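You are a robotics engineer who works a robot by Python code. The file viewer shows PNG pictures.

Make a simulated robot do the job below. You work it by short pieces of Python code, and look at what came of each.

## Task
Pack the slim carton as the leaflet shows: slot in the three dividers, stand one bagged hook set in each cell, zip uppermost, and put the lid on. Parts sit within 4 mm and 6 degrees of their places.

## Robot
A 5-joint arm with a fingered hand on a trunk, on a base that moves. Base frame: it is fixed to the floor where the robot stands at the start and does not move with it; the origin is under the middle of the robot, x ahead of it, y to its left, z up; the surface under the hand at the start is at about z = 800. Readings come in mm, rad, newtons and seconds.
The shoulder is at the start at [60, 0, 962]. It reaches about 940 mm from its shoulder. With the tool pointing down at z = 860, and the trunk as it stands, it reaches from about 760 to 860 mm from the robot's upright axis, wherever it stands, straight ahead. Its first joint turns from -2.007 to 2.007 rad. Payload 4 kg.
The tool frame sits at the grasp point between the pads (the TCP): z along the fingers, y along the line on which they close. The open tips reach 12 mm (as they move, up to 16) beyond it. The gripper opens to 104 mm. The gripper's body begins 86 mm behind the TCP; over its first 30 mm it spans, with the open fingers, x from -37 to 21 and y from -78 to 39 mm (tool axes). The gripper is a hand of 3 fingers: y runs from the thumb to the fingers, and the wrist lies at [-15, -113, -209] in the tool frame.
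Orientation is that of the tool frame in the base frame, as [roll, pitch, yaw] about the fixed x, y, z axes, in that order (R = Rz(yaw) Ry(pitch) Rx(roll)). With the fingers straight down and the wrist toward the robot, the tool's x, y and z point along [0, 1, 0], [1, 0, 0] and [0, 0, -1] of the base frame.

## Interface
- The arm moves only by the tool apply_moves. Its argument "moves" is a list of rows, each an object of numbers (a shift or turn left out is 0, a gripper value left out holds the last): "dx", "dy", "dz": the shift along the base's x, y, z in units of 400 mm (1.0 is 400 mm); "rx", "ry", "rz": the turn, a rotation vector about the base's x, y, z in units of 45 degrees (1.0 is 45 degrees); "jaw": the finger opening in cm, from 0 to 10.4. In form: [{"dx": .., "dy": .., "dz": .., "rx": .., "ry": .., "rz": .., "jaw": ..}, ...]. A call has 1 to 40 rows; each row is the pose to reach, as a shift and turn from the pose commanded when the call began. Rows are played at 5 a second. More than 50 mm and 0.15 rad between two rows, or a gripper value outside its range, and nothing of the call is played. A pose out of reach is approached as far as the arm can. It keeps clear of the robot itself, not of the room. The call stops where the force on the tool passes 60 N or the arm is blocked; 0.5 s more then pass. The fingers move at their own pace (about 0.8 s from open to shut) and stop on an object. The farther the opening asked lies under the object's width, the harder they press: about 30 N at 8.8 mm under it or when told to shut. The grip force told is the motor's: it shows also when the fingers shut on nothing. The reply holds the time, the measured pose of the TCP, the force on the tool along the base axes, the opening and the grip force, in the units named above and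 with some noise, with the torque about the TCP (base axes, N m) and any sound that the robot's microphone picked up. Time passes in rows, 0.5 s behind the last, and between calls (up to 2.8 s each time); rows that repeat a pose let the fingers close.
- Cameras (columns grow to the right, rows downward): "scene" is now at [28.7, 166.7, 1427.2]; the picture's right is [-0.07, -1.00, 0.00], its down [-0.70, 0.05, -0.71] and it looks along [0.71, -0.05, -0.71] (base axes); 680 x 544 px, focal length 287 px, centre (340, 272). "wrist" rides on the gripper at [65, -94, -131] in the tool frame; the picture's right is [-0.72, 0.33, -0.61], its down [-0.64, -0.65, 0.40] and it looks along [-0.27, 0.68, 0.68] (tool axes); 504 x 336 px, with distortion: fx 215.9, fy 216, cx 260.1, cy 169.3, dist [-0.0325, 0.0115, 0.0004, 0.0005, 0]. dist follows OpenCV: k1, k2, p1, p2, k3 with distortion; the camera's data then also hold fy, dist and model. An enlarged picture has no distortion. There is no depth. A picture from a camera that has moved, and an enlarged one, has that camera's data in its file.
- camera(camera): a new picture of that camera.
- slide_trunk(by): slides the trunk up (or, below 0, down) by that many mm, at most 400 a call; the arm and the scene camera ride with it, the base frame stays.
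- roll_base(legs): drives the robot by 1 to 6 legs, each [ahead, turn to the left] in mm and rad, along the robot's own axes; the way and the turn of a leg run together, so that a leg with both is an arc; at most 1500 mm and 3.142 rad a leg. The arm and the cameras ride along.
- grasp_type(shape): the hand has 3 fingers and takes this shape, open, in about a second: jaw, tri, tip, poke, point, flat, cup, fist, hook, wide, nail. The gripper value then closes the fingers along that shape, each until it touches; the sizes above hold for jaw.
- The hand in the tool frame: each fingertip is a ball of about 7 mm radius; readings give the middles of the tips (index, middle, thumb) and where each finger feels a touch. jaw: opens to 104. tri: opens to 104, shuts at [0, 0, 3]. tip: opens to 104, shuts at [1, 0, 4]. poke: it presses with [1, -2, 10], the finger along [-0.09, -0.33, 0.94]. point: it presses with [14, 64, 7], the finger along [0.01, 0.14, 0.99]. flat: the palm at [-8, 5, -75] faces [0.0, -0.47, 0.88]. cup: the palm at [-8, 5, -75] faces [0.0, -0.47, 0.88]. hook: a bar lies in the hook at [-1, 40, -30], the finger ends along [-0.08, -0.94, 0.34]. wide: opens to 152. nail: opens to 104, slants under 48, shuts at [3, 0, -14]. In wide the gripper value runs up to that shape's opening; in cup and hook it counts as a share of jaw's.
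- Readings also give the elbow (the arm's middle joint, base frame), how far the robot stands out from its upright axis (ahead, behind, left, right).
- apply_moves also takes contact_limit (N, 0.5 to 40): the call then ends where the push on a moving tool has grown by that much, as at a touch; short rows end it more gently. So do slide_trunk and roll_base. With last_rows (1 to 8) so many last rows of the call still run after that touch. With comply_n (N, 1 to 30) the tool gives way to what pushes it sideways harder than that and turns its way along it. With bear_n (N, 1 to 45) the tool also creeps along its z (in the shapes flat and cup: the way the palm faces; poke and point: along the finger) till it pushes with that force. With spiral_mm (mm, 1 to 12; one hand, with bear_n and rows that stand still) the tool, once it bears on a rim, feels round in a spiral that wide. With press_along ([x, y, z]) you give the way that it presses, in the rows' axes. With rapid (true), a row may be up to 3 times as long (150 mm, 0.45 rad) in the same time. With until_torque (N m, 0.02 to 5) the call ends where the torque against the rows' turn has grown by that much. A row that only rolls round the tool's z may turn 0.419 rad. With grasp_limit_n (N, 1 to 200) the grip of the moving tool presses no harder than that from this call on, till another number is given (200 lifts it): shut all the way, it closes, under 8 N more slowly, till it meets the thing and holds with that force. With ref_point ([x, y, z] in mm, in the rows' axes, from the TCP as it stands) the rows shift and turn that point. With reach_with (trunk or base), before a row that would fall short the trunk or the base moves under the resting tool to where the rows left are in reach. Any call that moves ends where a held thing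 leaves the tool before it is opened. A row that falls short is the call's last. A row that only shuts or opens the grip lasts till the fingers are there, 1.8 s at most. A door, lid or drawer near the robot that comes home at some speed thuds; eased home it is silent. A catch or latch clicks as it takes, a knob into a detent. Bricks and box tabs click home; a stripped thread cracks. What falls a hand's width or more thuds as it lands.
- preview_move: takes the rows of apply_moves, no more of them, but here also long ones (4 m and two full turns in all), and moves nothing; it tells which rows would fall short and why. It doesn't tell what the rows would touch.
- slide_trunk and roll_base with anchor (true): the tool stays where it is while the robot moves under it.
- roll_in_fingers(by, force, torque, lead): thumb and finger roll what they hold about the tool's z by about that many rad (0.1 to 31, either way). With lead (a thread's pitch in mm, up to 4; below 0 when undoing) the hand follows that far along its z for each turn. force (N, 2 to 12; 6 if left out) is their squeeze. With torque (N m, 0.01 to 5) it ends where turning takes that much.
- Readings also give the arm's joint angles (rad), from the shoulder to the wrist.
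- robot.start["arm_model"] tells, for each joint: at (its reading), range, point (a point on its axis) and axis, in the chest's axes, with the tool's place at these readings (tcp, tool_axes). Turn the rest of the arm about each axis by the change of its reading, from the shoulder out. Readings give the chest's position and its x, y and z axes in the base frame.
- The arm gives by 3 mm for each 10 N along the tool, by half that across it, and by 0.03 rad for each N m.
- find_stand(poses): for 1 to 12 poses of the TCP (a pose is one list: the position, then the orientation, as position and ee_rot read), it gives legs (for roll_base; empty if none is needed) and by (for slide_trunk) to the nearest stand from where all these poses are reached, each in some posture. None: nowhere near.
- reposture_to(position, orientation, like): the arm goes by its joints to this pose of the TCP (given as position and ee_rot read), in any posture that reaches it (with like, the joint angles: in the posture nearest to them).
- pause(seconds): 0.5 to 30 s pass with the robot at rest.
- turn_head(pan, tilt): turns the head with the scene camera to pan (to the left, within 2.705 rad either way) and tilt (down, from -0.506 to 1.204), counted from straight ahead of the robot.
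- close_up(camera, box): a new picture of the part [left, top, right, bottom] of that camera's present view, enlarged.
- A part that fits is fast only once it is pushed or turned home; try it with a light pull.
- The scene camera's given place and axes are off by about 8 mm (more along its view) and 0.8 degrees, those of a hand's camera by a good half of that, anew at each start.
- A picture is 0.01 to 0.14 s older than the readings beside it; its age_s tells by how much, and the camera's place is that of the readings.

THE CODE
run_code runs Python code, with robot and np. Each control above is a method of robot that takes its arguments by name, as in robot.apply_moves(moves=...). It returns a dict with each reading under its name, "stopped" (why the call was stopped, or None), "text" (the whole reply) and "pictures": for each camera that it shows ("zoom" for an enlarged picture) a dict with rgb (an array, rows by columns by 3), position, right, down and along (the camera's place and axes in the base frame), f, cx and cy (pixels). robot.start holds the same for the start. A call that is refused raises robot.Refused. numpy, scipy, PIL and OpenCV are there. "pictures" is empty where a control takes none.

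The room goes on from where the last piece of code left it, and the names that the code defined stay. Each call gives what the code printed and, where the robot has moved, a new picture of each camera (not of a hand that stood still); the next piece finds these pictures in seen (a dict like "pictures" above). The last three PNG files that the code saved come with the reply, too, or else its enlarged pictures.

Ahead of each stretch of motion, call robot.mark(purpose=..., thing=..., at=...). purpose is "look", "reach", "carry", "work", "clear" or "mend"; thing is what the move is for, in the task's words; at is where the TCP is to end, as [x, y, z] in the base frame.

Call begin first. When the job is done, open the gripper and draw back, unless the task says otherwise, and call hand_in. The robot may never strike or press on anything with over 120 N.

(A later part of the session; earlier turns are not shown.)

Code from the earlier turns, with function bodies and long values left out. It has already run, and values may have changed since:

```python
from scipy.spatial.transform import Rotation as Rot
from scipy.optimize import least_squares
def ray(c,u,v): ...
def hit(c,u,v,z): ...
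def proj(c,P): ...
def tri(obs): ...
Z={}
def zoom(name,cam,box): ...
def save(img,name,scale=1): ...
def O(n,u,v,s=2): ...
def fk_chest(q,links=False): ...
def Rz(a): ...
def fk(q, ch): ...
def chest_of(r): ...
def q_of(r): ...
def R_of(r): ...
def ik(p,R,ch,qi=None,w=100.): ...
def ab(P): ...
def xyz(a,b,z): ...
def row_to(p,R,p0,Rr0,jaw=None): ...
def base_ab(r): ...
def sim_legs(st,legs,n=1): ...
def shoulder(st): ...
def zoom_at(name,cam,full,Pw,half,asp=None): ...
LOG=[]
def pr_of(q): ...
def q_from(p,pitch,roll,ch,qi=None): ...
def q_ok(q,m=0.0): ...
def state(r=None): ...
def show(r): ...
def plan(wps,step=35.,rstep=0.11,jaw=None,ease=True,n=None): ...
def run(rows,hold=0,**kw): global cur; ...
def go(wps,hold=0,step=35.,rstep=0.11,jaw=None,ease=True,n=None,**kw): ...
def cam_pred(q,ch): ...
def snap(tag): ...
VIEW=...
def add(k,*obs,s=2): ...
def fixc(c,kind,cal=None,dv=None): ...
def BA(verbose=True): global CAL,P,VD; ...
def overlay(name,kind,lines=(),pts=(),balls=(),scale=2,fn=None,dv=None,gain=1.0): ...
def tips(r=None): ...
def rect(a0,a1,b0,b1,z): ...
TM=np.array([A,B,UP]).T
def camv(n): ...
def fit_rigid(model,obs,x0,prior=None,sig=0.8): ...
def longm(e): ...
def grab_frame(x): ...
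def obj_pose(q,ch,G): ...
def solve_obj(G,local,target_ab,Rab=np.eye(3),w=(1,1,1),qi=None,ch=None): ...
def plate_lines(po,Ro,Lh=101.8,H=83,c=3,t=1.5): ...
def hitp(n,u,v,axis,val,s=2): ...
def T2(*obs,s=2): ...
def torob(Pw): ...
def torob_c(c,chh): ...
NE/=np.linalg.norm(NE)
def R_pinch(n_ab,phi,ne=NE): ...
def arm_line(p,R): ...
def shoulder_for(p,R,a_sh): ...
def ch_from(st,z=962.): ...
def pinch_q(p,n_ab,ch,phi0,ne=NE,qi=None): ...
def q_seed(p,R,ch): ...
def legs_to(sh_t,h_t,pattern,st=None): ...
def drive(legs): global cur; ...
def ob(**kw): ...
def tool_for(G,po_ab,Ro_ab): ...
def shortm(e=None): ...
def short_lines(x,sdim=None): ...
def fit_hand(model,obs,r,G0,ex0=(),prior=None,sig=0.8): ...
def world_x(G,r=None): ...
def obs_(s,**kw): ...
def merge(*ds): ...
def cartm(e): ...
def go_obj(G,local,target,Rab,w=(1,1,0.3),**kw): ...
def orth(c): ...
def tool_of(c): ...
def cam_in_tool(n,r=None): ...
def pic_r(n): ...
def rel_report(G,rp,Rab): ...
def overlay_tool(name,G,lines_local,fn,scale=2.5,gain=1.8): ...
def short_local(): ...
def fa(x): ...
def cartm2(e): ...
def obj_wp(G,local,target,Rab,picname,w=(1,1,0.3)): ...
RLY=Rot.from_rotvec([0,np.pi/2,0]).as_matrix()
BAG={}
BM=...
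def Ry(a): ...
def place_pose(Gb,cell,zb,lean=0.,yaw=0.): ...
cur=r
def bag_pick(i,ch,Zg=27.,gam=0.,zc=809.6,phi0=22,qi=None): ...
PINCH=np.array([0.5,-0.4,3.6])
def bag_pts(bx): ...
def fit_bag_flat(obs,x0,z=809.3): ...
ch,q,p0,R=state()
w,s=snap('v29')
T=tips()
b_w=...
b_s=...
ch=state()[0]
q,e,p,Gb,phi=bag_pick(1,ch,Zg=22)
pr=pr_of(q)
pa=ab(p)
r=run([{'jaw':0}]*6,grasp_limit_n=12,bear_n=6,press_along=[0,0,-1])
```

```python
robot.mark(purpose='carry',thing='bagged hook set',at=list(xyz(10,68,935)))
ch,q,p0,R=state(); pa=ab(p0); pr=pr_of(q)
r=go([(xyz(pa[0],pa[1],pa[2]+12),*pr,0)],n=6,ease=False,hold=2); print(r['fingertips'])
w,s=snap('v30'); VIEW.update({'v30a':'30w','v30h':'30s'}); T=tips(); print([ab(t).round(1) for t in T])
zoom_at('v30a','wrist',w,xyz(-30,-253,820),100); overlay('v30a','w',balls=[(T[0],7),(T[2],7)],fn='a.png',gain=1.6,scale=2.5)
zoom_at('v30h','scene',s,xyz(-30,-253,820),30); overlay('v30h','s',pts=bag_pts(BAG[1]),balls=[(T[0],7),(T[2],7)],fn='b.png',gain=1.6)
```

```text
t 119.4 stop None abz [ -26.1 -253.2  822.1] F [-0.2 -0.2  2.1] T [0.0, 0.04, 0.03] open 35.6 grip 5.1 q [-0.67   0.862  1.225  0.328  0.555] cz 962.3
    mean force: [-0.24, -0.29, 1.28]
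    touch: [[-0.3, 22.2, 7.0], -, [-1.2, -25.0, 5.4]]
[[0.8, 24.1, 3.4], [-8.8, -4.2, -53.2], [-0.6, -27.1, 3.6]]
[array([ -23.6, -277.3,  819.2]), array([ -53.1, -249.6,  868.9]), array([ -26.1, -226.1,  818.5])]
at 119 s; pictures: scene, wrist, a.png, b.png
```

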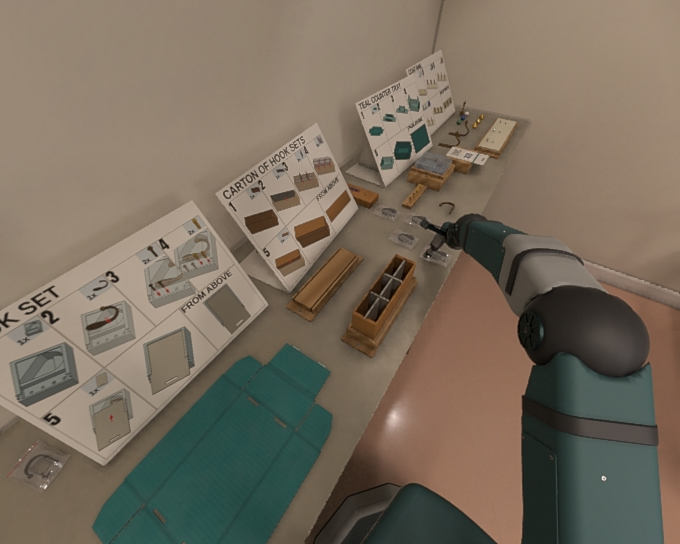

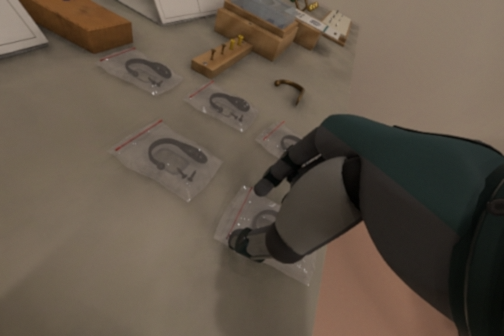

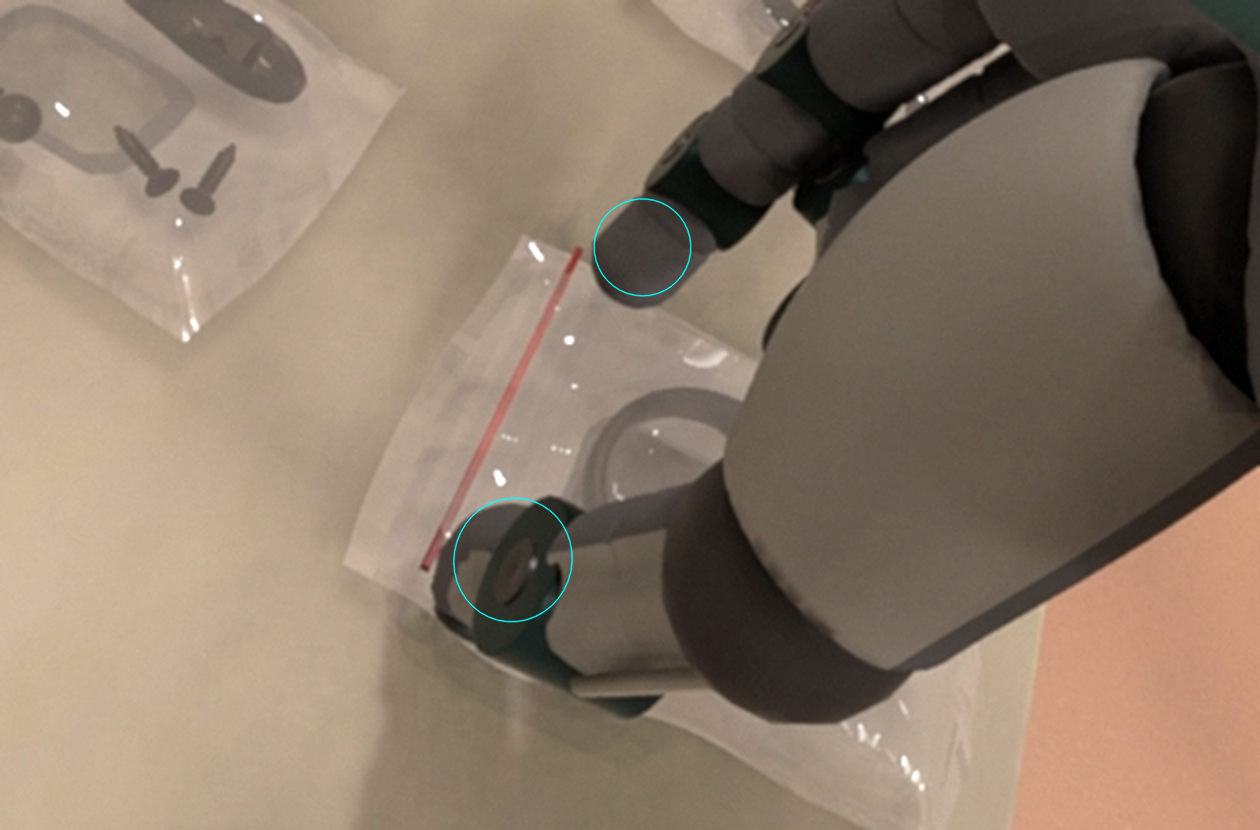

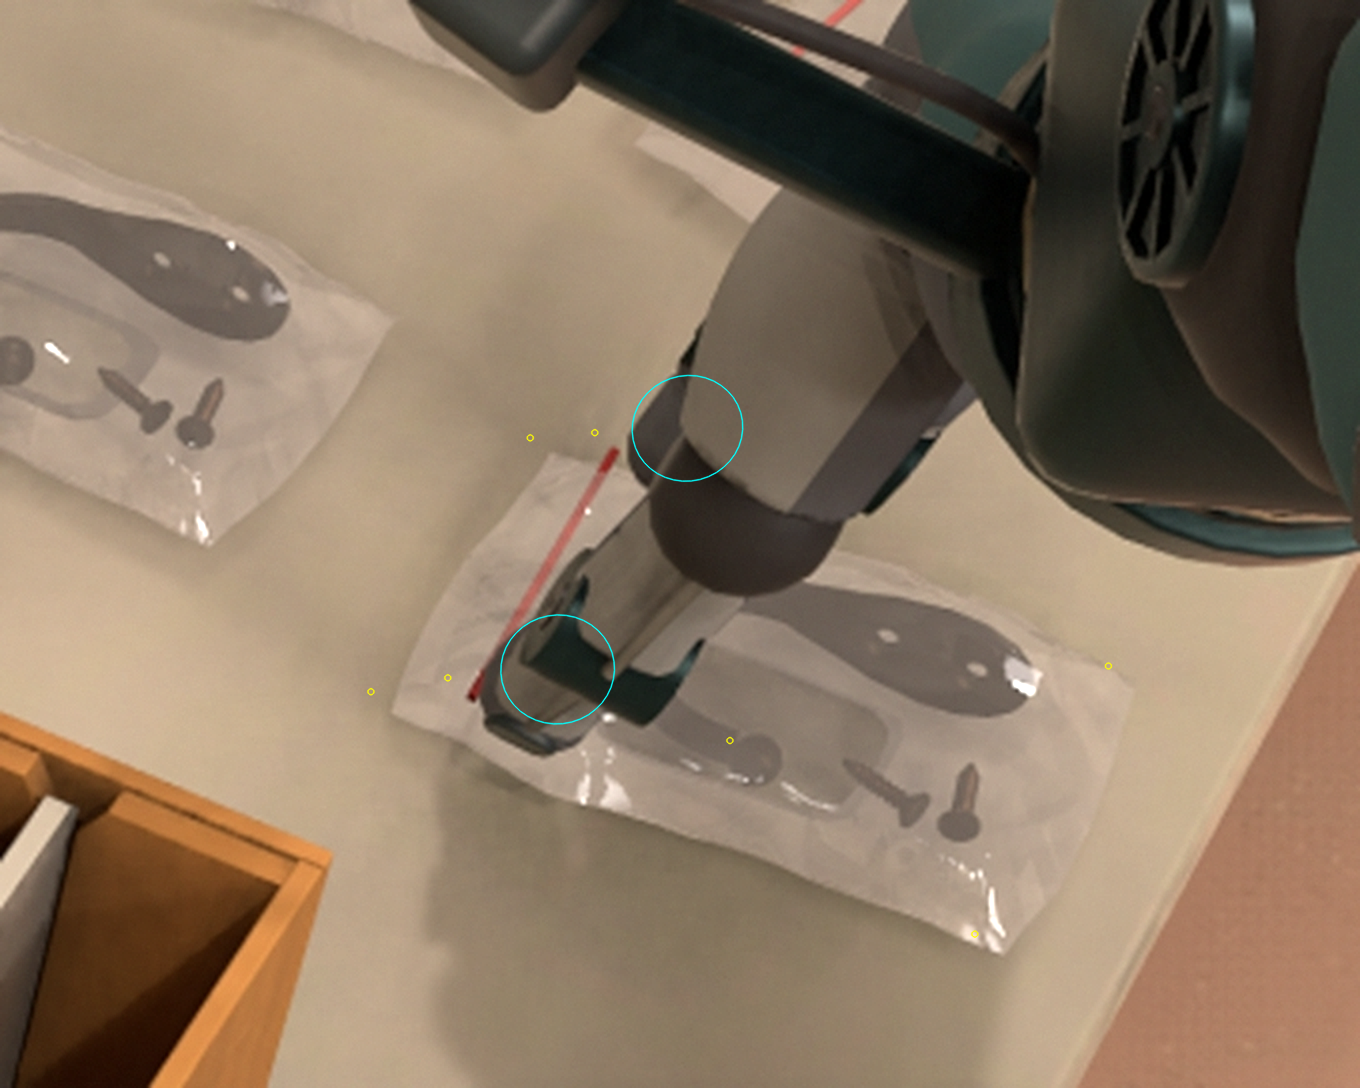

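```python
import inspect
from PIL import Image
w,s=snap('v31'); VIEW['v31w']='v31w'; VIEW['v31s']='v31s'
print(cur['text'] if 'text' in cur else cur)
Image.fromarray(s['rgb']).resize((1360,1088),Image.LANCZOS).save('/tmp/s.png')
Image.fromarray(w['rgb']).resize((1260,840),Image.LANCZOS).save('/tmp/w.png')
z=zoom_at('t','scene',s,xyz(30,-320,810),70)
Image.fromarray(z['rgb']).save('/tmp/z.png')
print(z['rgb'].shape)
print(robot.start['text'][:3000])
```

```text
time: 119.4
position: [546.3, -259.9, 822.1]
ee_rot: [3.14, -0.357, 0.243]
force: [-0.2, -0.2, 2.1]
mean force: [-0.24, -0.29, 1.28]
wrist_torque: [0.0, 0.04, 0.03]
opening: 35.6
finger_force: 5.1
shape: tip
fingertips: [[0.8, 24.1, 3.4], [-8.8, -4.2, -53.2], [-0.6, -27.1, 3.6]]
touch: [[-0.3, 22.2, 7.0], -, [-1.2, -25.0, 5.4]]
joint angles: [-0.67, 0.862, 0.0, 1.225, 0.0, 0.328, 0.555]
elbow: [231.1, 83.4, 1158.0]
joints allow a turn about the tool's z of: [0.0, 0.0]
trunk travel left (down, up): [-475.0, 515.0]
robot x, y, heading: [49.3, 369.9, -1.561]
stands out: [680.0, 286.0, 507.0, 326.0]
chest position: [52.6, 364.6, 962.3]
chest axes: [[0.0077, -1.0, 0.0001], [1.0, 0.0077, 0.0], [0.0, 0.0001, 1.0]]
head pan, tilt: [0.798, 0.852]
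(544, 680, 3)
time: 0.0
position: [563.8, 9.8, 1019.0]
ee_rot: [3.141, 0.006, 1.567]
force: [0.3, 0.1, -0.3]
wrist_torque: [0.02, 0.03, -0.02]
opening: 103.6
finger_force: 0.1
shape: jaw
fingertips: [[5.8, 57.4, 3.2], [-11.5, 59.7, 4.1], [-1.1, -59.0, 1.8]]
joint angles: [0.012, 0.012, 0.0, 1.868, 0.0, 0.616, -0.009]
elbow: [103.6, 0.4, 1302.1]
trunk travel left (down, up): [-475.0, 515.0]
robot x, y, heading: [-1.6, -3.0, -0.001]
stands out: [640.0, 286.0, 326.0, 326.0]
chest position: [-0.7, 0.4, 962.7]
chest axes: [[1.0, 0.0, 0.0], [0.0, 1.0, -0.0001], [0.0, 0.0001, 1.0]]
head pan, tilt: [-0.07, 0.784]
at 119 s; pictures: s.png, w.png, z.png
```

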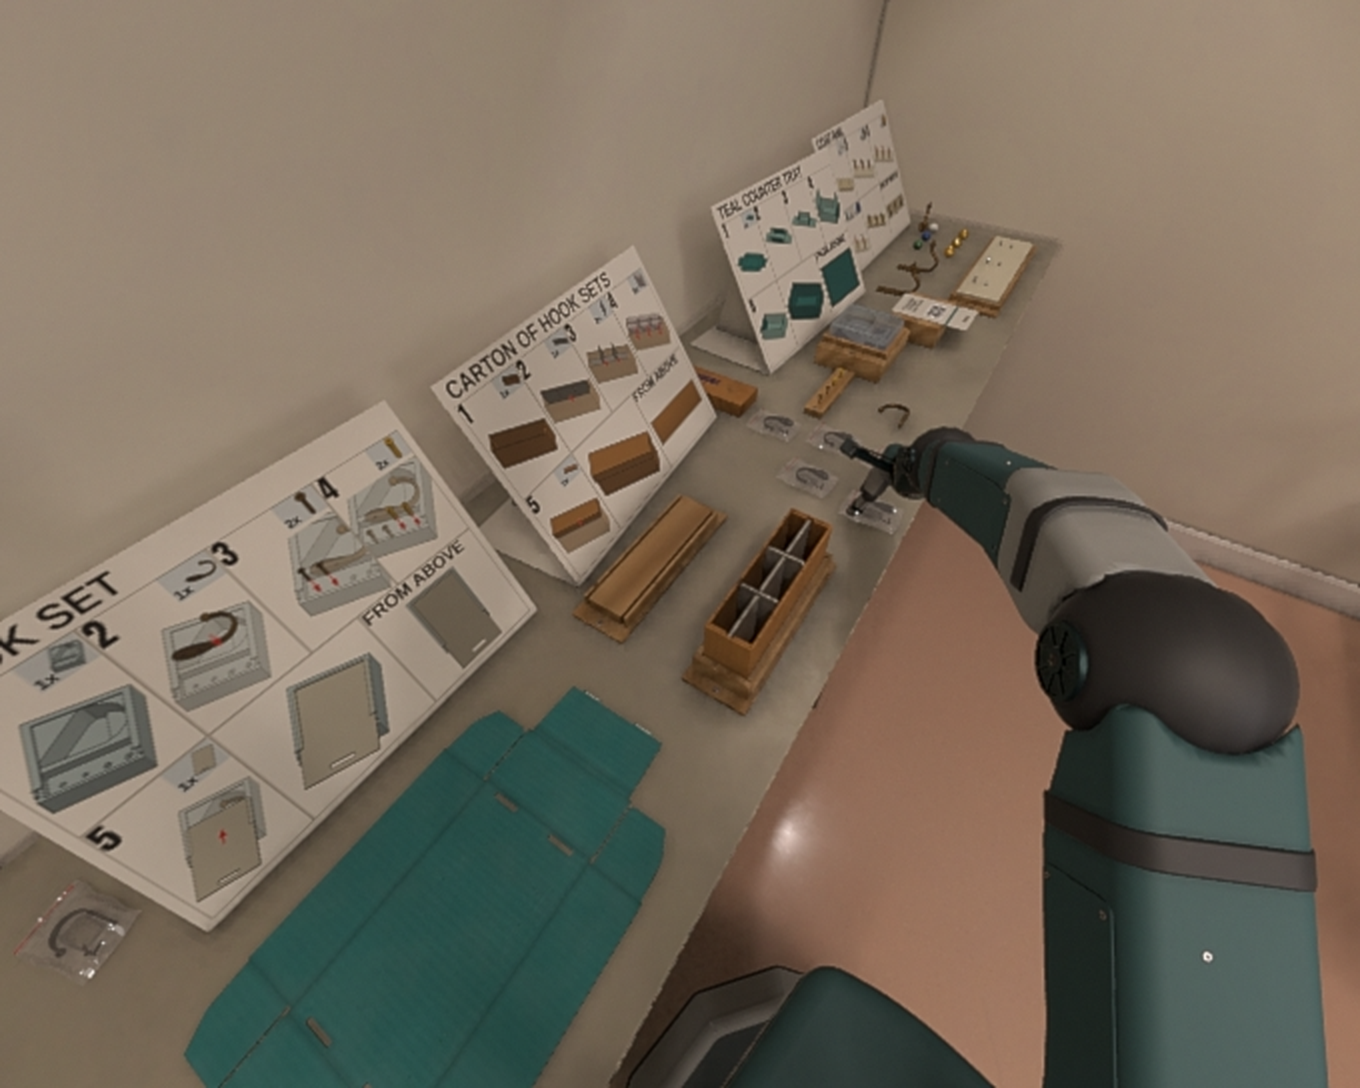

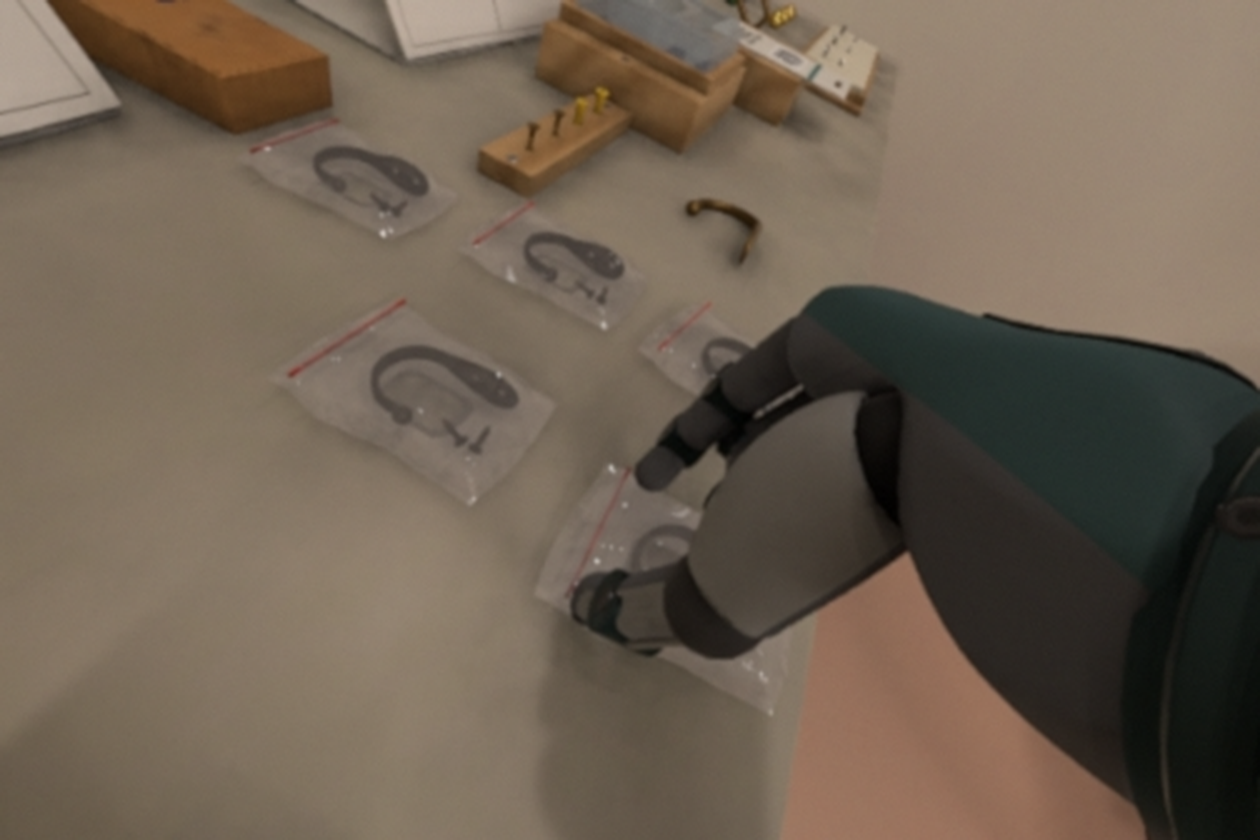

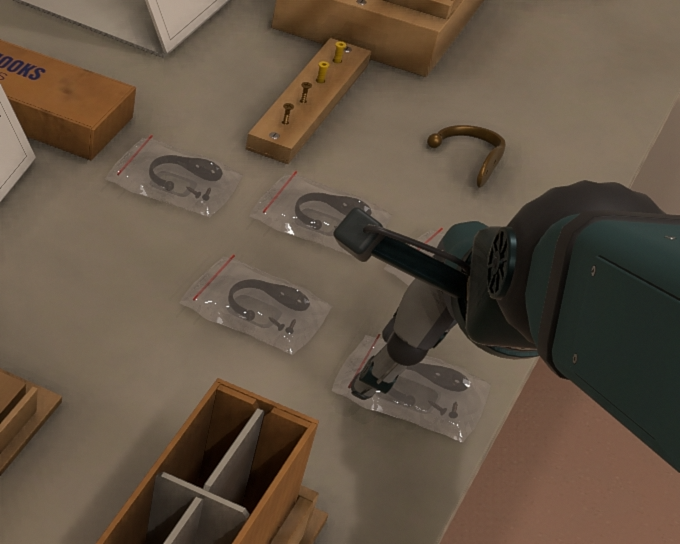

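```python
print(BM); print(BAG); print(PINCH, NE)
print(len(LOG))
def tw(r):
    R=R_of(r); p=np.array(r['position']); out=[]
    T=np.array(r['fingertips'])
    tc=r.get('touch')
    for k in (0,2):
        c=ab(p+R@T[k]); t=None
        if tc is not None and tc[k] is not None and not isinstance(tc[k],str): 
            t=ab(p+R@np.array(tc[k]))
        out.append((np.round(c,1),None if t is None else np.round(t-c,1)))
    return out
for i,r in enumerate(LOG):
    if r['time']>88:
        print(i,r['time'],r['shape'],'tcp',np.round(ab(np.array(r['position'])),1),'op',r['opening'],'ff',r['finger_force'],'F',np.round(TM.T@np.array(r.get('mean_force',r['force'])),1),r['stopped'])
        print('      ',tw(r))
```

```text
{'zL': array([-3.247, 27.414, 31.546]), 'zR': array([ -3.141, -26.89 ,  31.624]), 'ball': array([-0.105, 16.011, -3.096]), 'bl': array([  3.538,  28.93 , -40.645]), 'br': array([  4.903, -28.293, -40.251]), 'tl': array([ 2.913, 28.587, 40.326]), 'tr': array([  4.089, -29.582,  40.071])}
{1: array([ -44.443, -251.479,    0.025]), 2: array([  63.27 , -268.5  ,   -0.049]), 3: array([ -38.476, -365.596,   -0.188]), 4: array([  64.286, -375.916,   -0.005]), 5: array([ 168.666, -359.743,    0.028]), 6: array([356.338, 633.386,   0.294])}
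[ 0.5 -0.4  3.6] [0.    0.997 0.075]
47
27 88.8 jaw tcp [ -2.7 -33.9 917. ] op 2.5 ff 13.9 F [ 0.6 -0.7  0.5] None
       [(array([  1.7, -37.2, 917.9]), array([0.9, 4. , 0.7])), (array([ -1. , -23.9, 914.7]), array([ 0.1, -5.9,  0.1]))]
28 90.0 jaw tcp [ -2.6 -33.9 917.3] op 18.3 ff 0.1 F [ 1. -0.  0.] None
       [(array([  3.7, -48.5, 921.3]), None), (array([  0.8, -17.4, 914. ]), None)]
29 91.1 jaw tcp [-14.4 -26.4 953.4] op 40.1 ff 0.3 F [ 0.7 -0.4  0.6] None
       [(array([ -9.3, -53.6, 958. ]), None), (array([-10.6,   0.7, 948.1]), None)]
30 96.9 tip tcp [ -22.3 -253.   831. ] op 79.4 ff 0.0 F [0.3 0.2 0.3] None
       [(array([ -18.2, -298.4,  827.2]), None), (array([ -24. , -205.5,  828.8]), None)]
31 97.9 tip tcp [ -18.5 -251.5  814.5] op 73.6 ff 0.0 F [-0.2  0.8  0.2] None
       [(array([ -14.5, -293.8,  811. ]), None), (array([ -20.3, -208.3,  812.1]), None)]
32 99.6 tip tcp [ -19.8 -251.1  814.9] op 49.1 ff 3.3 F [-0.  -0.5  1.6] None
       [(array([ -17.3, -280.9,  811.2]), array([ 0.8,  3.7, -2.7])), (array([ -21. , -214.4,  811.9]), array([ 0.6, -5.7, -3.5]))]
33 100.8 tip tcp [ -19.8 -251.   814.4] op 69.1 ff 0.0 F [ 0.1  0.2 -0.3] None
       [(array([ -16.4, -292. ,  810.4]), None), (array([ -20.8, -209.4,  812.3]), None)]
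34 102.0 tip tcp [ -19.7 -250.5  811.4] op 62.3 ff 3.4 F [0.2 0.7 0.4] stopped in row 4: the force on the tool changed by as much as was asked; the commanded pose now lies on the row's line, as far along as the tool got
       [(array([ -17.2, -287.2,  807.9]), None), (array([ -20.1, -211.8,  809.7]), array([-1.6,  1.5, -9.4]))]
35 102.9 tip tcp [ -20.5 -249.5  812.1] op 55.7 ff 3.4 F [-0.   0.3  0.7] None
       [(array([ -17.5, -283.5,  808.4]), array([ 0.4,  5.5, -1.9])), (array([ -21.6, -213.6,  808.6]), array([ 0.3, -2.4, -4.6]))]
36 104.8 tip tcp [ -18.1 -250.1  841.3] op 30.6 ff 0.1 F [-0.4  0.7 -0.8] stopped in row 6: the held thing left the tool; the commanded pose is now the measured one
       [(array([ -15.8, -272.6,  837.6]), None), (array([ -18.2, -225.9,  838.6]), None)]
37 106.4 tip tcp [ -20.2 -251.1  836.4] op 69.6 ff 0.1 F [ 0.  -0.4  0.3] None
       [(array([ -17.9, -293.4,  832.6]), None), (array([ -20.2, -209.3,  833.4]), None)]
38 107.8 tip tcp [ -20.5 -252.8  811.4] op 73.0 ff 0.0 F [-0.1 -0.4  0.8] None
       [(array([ -18.2, -295.1,  807.7]), None), (array([ -19.7, -209.5,  809. ]), array([-1.9,  4.4, -9.9]))]
39 109.5 tip tcp [ -21.9 -251.6  813.2] op 53.8 ff 3.9 F [ 0.4 -0.1  2.2] None
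       [(array([ -18.7, -286.3,  809.5]), array([-0.9,  5.1, -2. ])), (array([ -21. , -217.8,  810.9]), array([-0.2, -2.5, -4.2]))]
40 110.0 tip tcp [ -21.8 -251.6  813.2] op 53.0 ff 4.3 F [ 0.5 -0.2  1.6] None
       [(array([ -19.3, -285.3,  809.7]), array([-0.4,  4. , -2.2])), (array([ -20.8, -217.7,  810.9]), array([ 0. , -3.6, -4.9]))]
41 112.1 tip tcp [ -21.  -253.1  824.3] op 35.4 ff 4.5 F [ 0.7 -1.3  2.1] None
       [(array([ -18.4, -276.9,  820.7]), array([-0.6,  3. , -2.4])), (array([ -20.9, -228.6,  820.9]), array([ 0.7, -3.4, -2.2]))]
42 112.8 tip tcp [ -23.9 -249.8  823.8] op 42.4 ff 0.2 F [-0.9 -0.1 -0.1] None
       [(array([ -21.7, -279.3,  819.4]), None), (array([ -23.5, -220.4,  820.6]), None)]
43 113.3 tip tcp [ -24.  -249.9  824.2] op 71.6 ff 0.0 F [-0.5  0.1  0.1] None
       [(array([ -21.3, -291. ,  821.2]), None), (array([ -24.1, -207.3,  820.7]), None)]
44 114.9 tip tcp [ -25.6 -252.4  811.3] op 71.9 ff 0.0 F [-0.4  0.3  0.5] stopped in row 5: the force on the tool changed by as much as was asked; the commanded pose now lies on the row's line, as far along as the tool got
       [(array([ -22.8, -293.5,  808.2]), None), (array([ -26.1, -209.8,  807.9]), array([-1. ,  3.9, -8.4]))]
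45 117.3 tip tcp [ -25.9 -252.3  811.3] op 51.5 ff 5.4 F [ 0.9 -0.1  6.8] None
       [(array([ -23.6, -284. ,  807.6]), array([-0.7,  2.8, -3. ])), (array([ -24.5, -217.4,  808.4]), array([-2.3, -1.6, -4.3]))]
46 119.4 tip tcp [ -26.1 -253.2  822.1] op 35.6 ff 5.1 F [-0.2 -0.2  2.1] None
       [(array([ -23.6, -277.3,  819.2]), array([ 0.2,  1.9, -3.8])), (array([ -26.1, -226.1,  818.5]), array([ 0.1, -2.1, -1.9]))]
at 119 s; pictures: none, as the robot has not moved
```

```python
z1=zoom_at('t1','wrist',w,xyz(63,-268,810),62)
z2=zoom_at('t2','scene',s,xyz(63,-268,810),22)
z3=zoom_at('t3','wrist',w,xyz(-26,-250,815),62)
def up(z,fn,k=2,g=1.0):
    im=np.clip((z['rgb'].astype(float)-60)*g+60,0,255).astype(np.uint8)
    Image.fromarray(im).resize((im.shape[1]*k,im.shape[0]*k),Image.LANCZOS).save(fn)
up(z1,'/tmp/a.png',2,1.8); up(z2,'/tmp/b.png',2,1.8); up(z3,'/tmp/c.png',2,1.8)
```

```text
at 119 s; pictures: a.png, b.png, c.png
```

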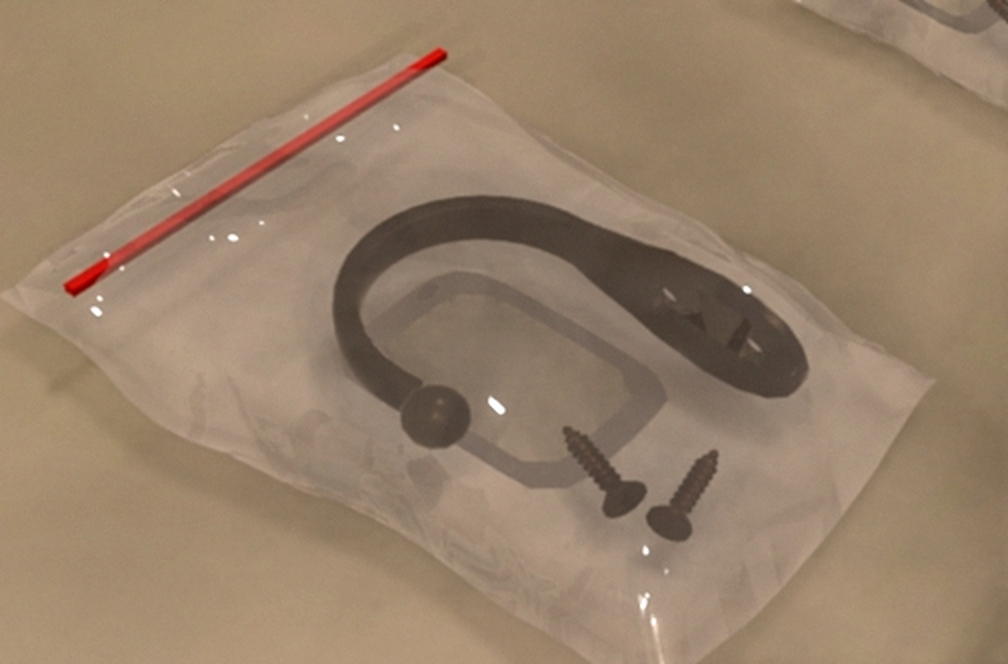

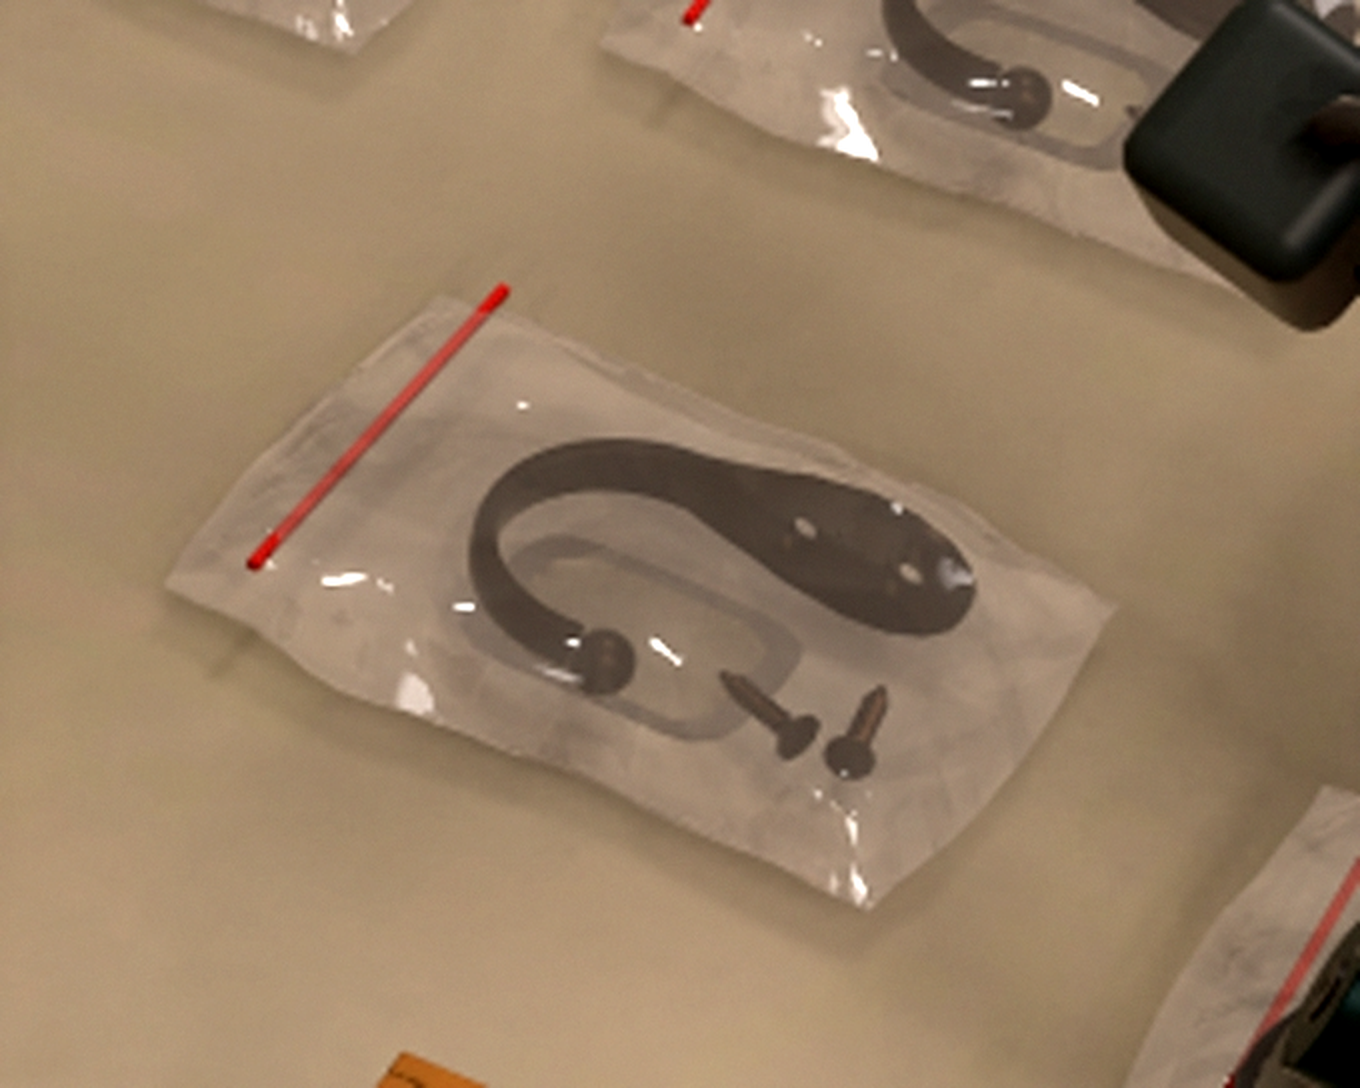

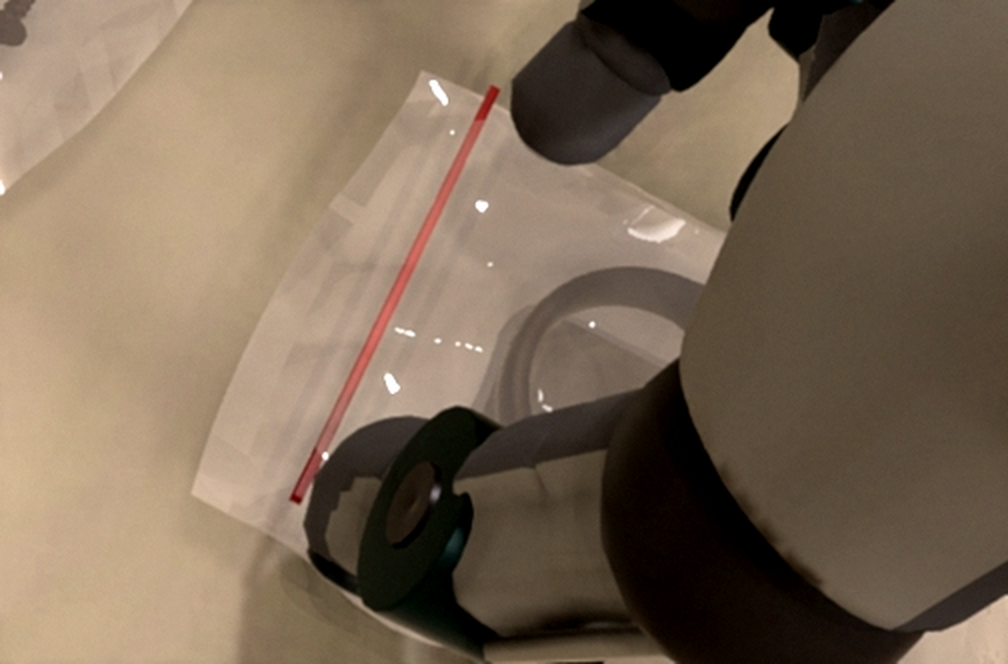

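```python
BAG[1]=np.array([-46.5,-250.5,np.radians(1.6)])
ch,q,p,R=state()
qg,e,pg,G,phi=bag_pick(1,ch,Zg=-1.,zc=808.0,phi0=21,qi=q)
print(qg,e,ab(pg),phi)
robot.mark(purpose='mend',thing='bagged hook set',at=list(map(float,pg)))
pr=pr_of(qg)
run([{'jaw':7.2}])
r=go([(pg+[0,0,3.0],pr[0],pr[1],7.2)],n=3)
print(tw(cur))
```

```text
[-0.643  0.846  1.281  0.302  0.516] 2.848960679755941e-14 [ -49.123 -250.973  811.246] 18.83423216718545
t 120.5 stop None abz [ -24.3 -251.8  820.3] F [ 0.2 -0.  -0.3] T [0.02, 0.01, -0.01] open 75.0 grip 0.1 q [-0.67   0.862  1.225  0.328  0.555] cz 962.2
    mean force: [0.07, -0.21, 0.75]
t 121.6 stop None abz [ -48.  -250.   812.9] F [0.2 0.1 0.6] T [-0.05, -0.01, -0.02] open 74.9 grip 0.1 q [-0.644  0.841  1.281  0.307  0.515] cz 962.2
[(array([ -44.9, -292.9,  809.5]), None), (array([ -48.6, -206.2,  809.6]), None)]
at 122 s; pictures: scene, wrist
```

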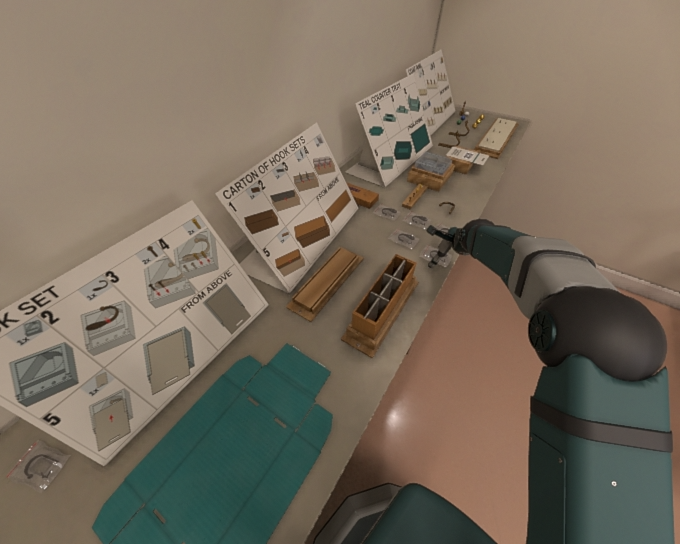

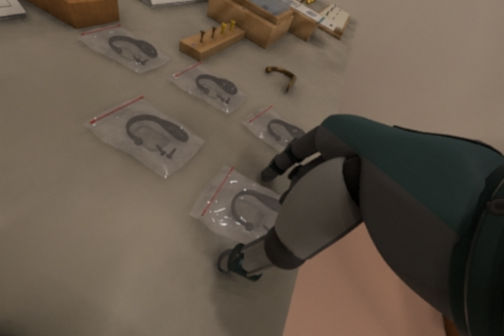

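```python
r=run([{'jaw':7.2},{'jaw':7.2},{'jaw':0},{'jaw':0},{'jaw':0}],bear_n=4,press_along=[0,0,-1],grasp_limit_n=6)
print(tw(cur), cur['opening'])
```

```text
t 123.3 stop None abz [ -49.2 -251.3  811.6] F [ 0.7 -2.1  4.5] T [0.04, -0.03, -0.02] open 59.0 grip 0.0 q [-0.644  0.845  1.279  0.305  0.515] cz 962.2
    mean force: [-0.18, -0.07, 3.02]
    touch: [[-5.1, 36.1, 11.4], -, [-6.3, -42.4, 10.6]]
[(array([ -46.1, -285.1,  808.1]), array([-3.2, -2.3, -8.9])), (array([ -48.3, -212.3,  809.3]), array([-4.6,  3.3, -9.8]))] 59.0
at 123 s; pictures: scene, wrist
```

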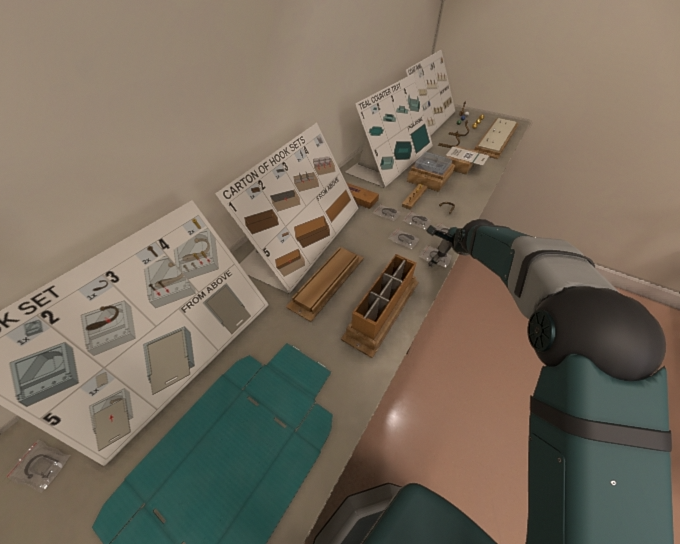

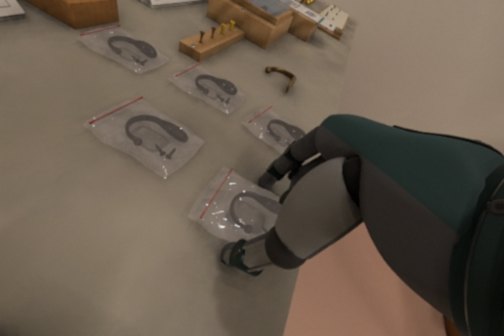

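```python
rr=robot.camera(camera='wrist'); print(rr.keys()); print(rr['text'])
```

```text
dict_keys(['stopped', 'text', 'taken', 'pictures'])
taken
at 123 s; pictures: none, as the robot has not moved
```

```python
robot.mark(purpose='carry',thing='bagged hook set',at=list(map(float,xyz(-49,-251,822))))
r=run([{'dz':2/400},{'dz':5/400}])
print(tw(cur), cur['opening'],cur['finger_force'])
w,s=snap('v32')
z3=zoom_at('t3','wrist',w,xyz(-40,-250,812),62); up(z3,'/tmp/c.png',2,1.6)
z2=zoom_at('t2','scene',s,xyz(-46,-250,810),28); up(z2,'/tmp/b.png',2,1.6)
```

```text
t 124.3 stop None abz [ -49.7 -249.8  815. ] F [-0.3  0.1  0.6] T [0.05, 0.0, 0.01] open 50.0 grip 6.3 q [-0.644  0.836  1.281  0.312  0.515] cz 962.2
    touch: [[0.0, 22.6, 5.9], -, [-0.1, -31.5, 5.1]]
[(array([ -47.1, -277.6,  811.6]), array([-0.1,  5.3, -2.2])), (array([ -48.8, -213.3,  812.9]), array([-0.3, -4.9, -2.7]))] 50.0 6.3
at 124 s; pictures: scene, wrist, c.png, b.png
```

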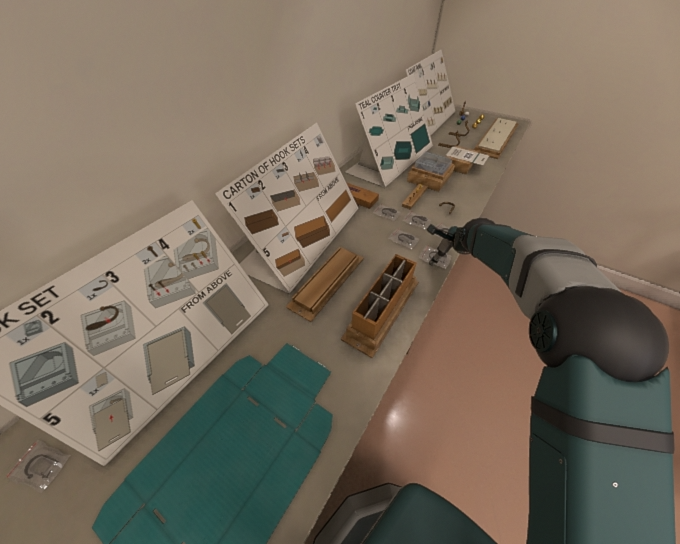

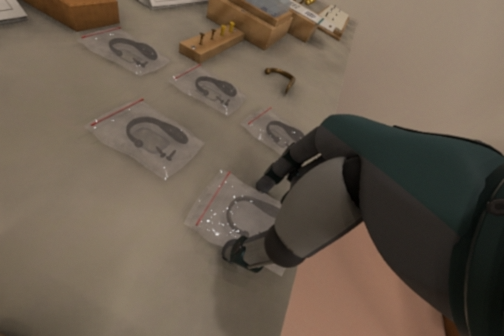

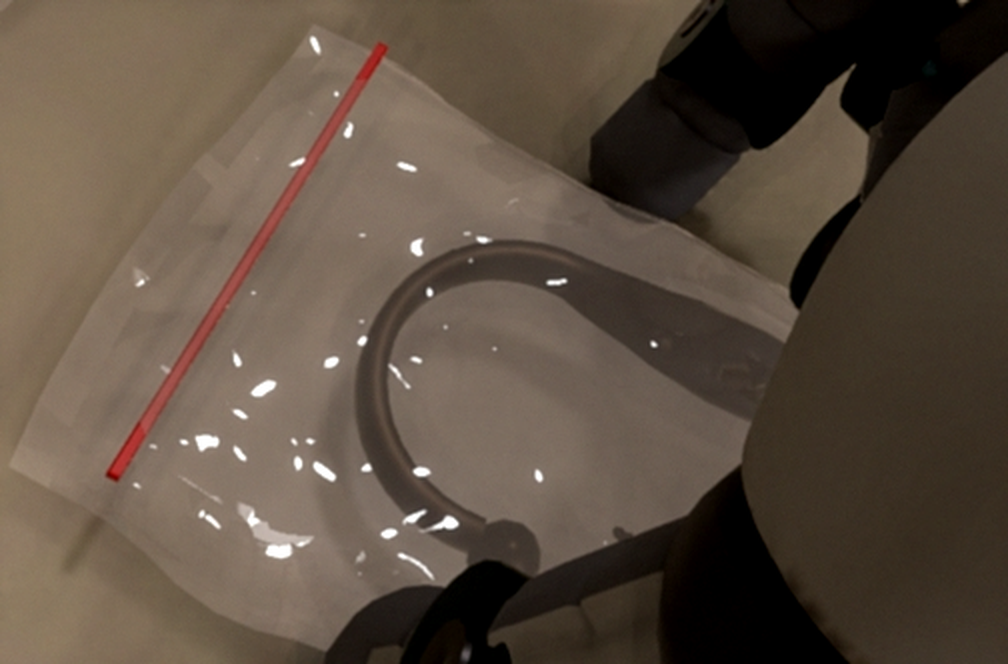

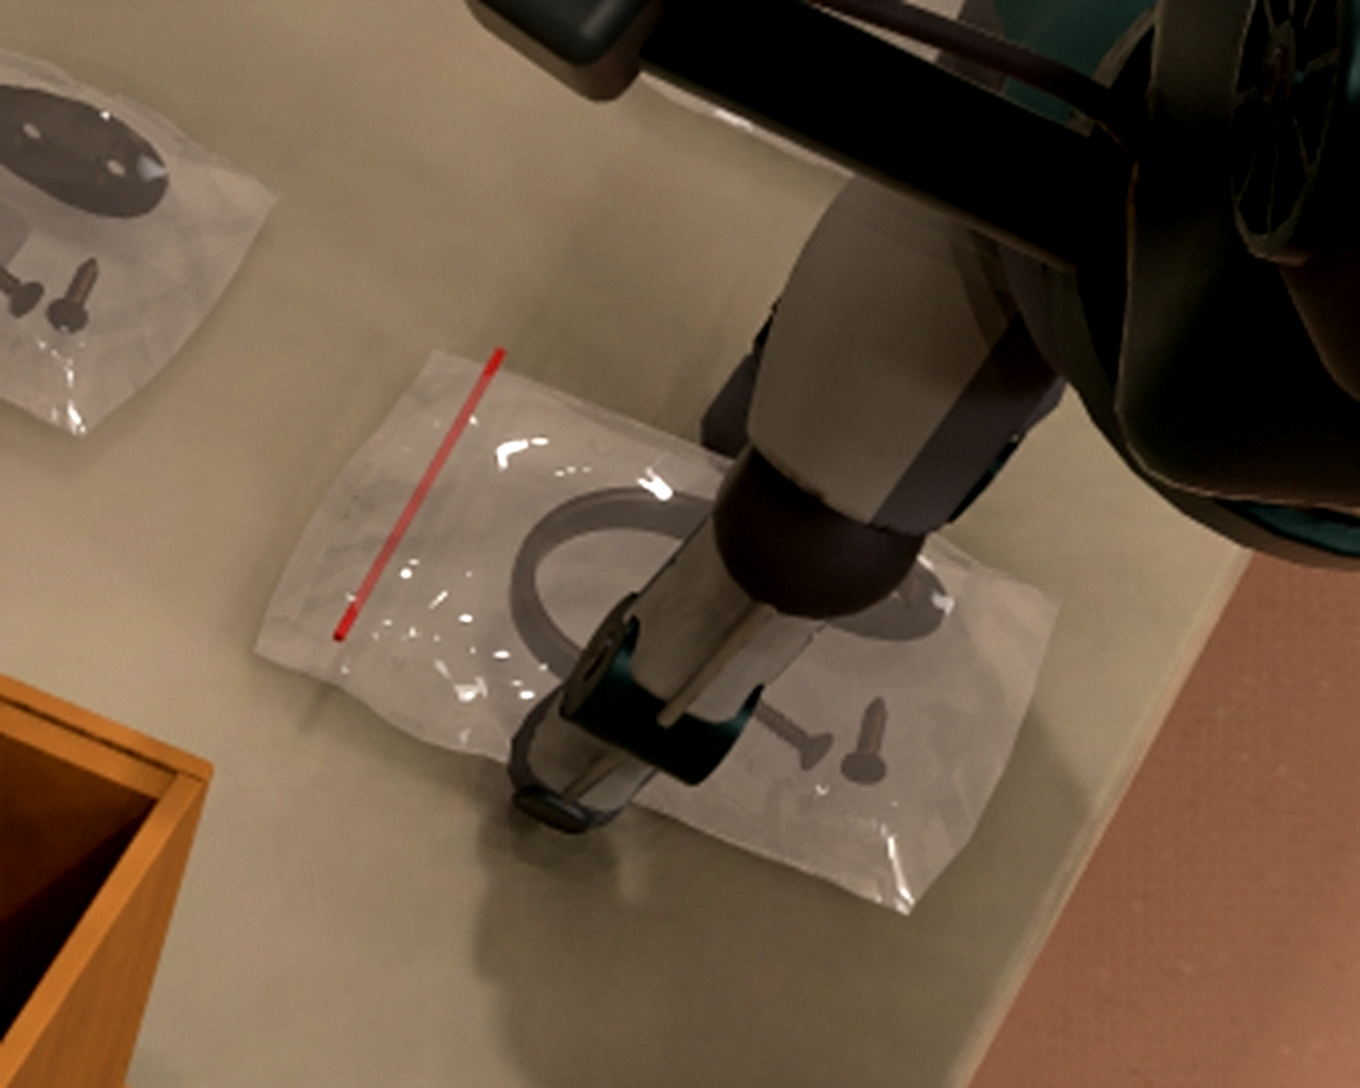

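```python
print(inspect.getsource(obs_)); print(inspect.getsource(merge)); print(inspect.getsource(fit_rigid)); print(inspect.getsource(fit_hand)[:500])
Z['v32a']=Z['t3']; Z['v32h']=Z['t2']; VIEW['v32a']='32w'; VIEW['v32h']='32s'
def fit6(obs,x0,R0=RLY,verbose=True):
    cams={n:camv(n) for k in obs for n,_,_ in obs[k]}
    def pose(x): return x[:3],Rot.from_rotvec(x[3:6]).as_matrix()@R0
    def res(x):
        p_,R_=pose(x)
        o=[proj(cams[n],xyz(*(p_+R_@BM[k]+(x[6:9] if VIEW[n][-1]=='s' else 0))))[0]-[u,v] for k in obs for n,u,v in obs[k]]
        return np.r_[np.concatenate(o),x[6:9]/1.5]
    s_=least_squares(res,np.r_[x0,0,0,0]); 
    if verbose: print('pos',s_.x[:3].round(1),'rot deg',np.degrees(s_.x[3:6]).round(1),'off',s_.x[6:].round(1),'res',res(s_.x).round(1))
    return pose(s_.x)
ob={'zL':[('v32a',58,239),('v32h',170.5,319)],'zR':[('v32a',191,23),('v32h',250.5,175.5)],'tl':[('v32a',6,233),('v32h',128.5,326)],'tr':[('v32a',157,13),('v32h',217.5,175.5)],'bl':[('v32h',454.5,456)],'br':[('v32h',530,301)],'ball':[('v32a',252,277.5)]}
pb,Rb=fit6(ob,[-46,-250,812,0,0,0])
T=tips()
for k in (0,2): print('tip in bag frame',Rb.T@(ab(T[k])-pb))
```

```text
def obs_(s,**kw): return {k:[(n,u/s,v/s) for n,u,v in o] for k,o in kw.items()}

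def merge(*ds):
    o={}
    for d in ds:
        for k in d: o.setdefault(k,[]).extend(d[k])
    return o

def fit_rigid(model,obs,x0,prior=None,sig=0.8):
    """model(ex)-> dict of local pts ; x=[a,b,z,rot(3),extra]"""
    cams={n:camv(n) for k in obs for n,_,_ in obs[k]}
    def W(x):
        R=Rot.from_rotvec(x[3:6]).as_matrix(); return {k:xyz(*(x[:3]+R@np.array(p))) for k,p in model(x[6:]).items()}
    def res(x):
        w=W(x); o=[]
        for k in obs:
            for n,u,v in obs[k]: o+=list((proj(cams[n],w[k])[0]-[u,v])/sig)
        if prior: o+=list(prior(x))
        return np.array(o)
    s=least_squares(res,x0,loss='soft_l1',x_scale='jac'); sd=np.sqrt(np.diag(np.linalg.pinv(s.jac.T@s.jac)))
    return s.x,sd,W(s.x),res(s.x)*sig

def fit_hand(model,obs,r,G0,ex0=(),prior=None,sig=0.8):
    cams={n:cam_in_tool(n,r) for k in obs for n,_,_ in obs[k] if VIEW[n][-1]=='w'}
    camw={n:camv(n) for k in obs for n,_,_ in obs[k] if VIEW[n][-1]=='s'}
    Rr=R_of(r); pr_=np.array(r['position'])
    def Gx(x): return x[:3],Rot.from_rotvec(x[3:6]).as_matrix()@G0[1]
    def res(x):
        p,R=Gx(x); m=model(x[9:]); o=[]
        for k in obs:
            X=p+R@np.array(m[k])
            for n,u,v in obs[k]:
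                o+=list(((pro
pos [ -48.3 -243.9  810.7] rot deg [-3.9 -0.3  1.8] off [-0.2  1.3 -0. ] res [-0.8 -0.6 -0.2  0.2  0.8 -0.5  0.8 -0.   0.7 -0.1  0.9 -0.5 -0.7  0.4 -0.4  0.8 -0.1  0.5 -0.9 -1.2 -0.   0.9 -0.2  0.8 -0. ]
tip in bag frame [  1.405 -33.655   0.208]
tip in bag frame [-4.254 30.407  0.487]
at 124 s; pictures: none, as the robot has not moved
```

```python
r=run([{'dz':3/400},{'dz':6/400},{'dz':10/400}])
print(tw(cur), cur['opening'],cur['finger_force'])
def look(tag,Pw,hw=62,hs=28,g=1.6):
    w,s=snap('v'+tag)
    za=zoom_at('v'+tag+'a','wrist',w,Pw,hw); up(za,'/tmp/c.png',2,g)
    zh=zoom_at('v'+tag+'h','scene',s,Pw,hs); up(zh,'/tmp/b.png',2,g)
    VIEW['v'+tag+'a']=tag+'w'; VIEW['v'+tag+'h']=tag+'s'; VIEW['v'+tag+'w']=tag+'w'; VIEW['v'+tag+'s']=tag+'s'
look('33',xyz(-44,-246,818))
```

```text
t 125.4 stop None abz [ -49.3 -249.8  824.6] F [ 0.6 -0.2  0.8] T [0.03, 0.0, 0.02] open 36.7 grip 3.7 q [-0.644  0.824  1.276  0.33   0.517] cz 962.2
    touch: [[-1.1, 17.1, 5.6], -, [-1.6, -25.0, 6.1]]
[(array([ -47.7, -269.8,  821.4]), array([-0.4,  2.9, -2.5])), (array([ -48.6, -221.3,  821.1]), array([-1. , -3.5, -2.8]))] 36.7 3.7
at 125 s; pictures: scene, wrist, c.png, b.png
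```

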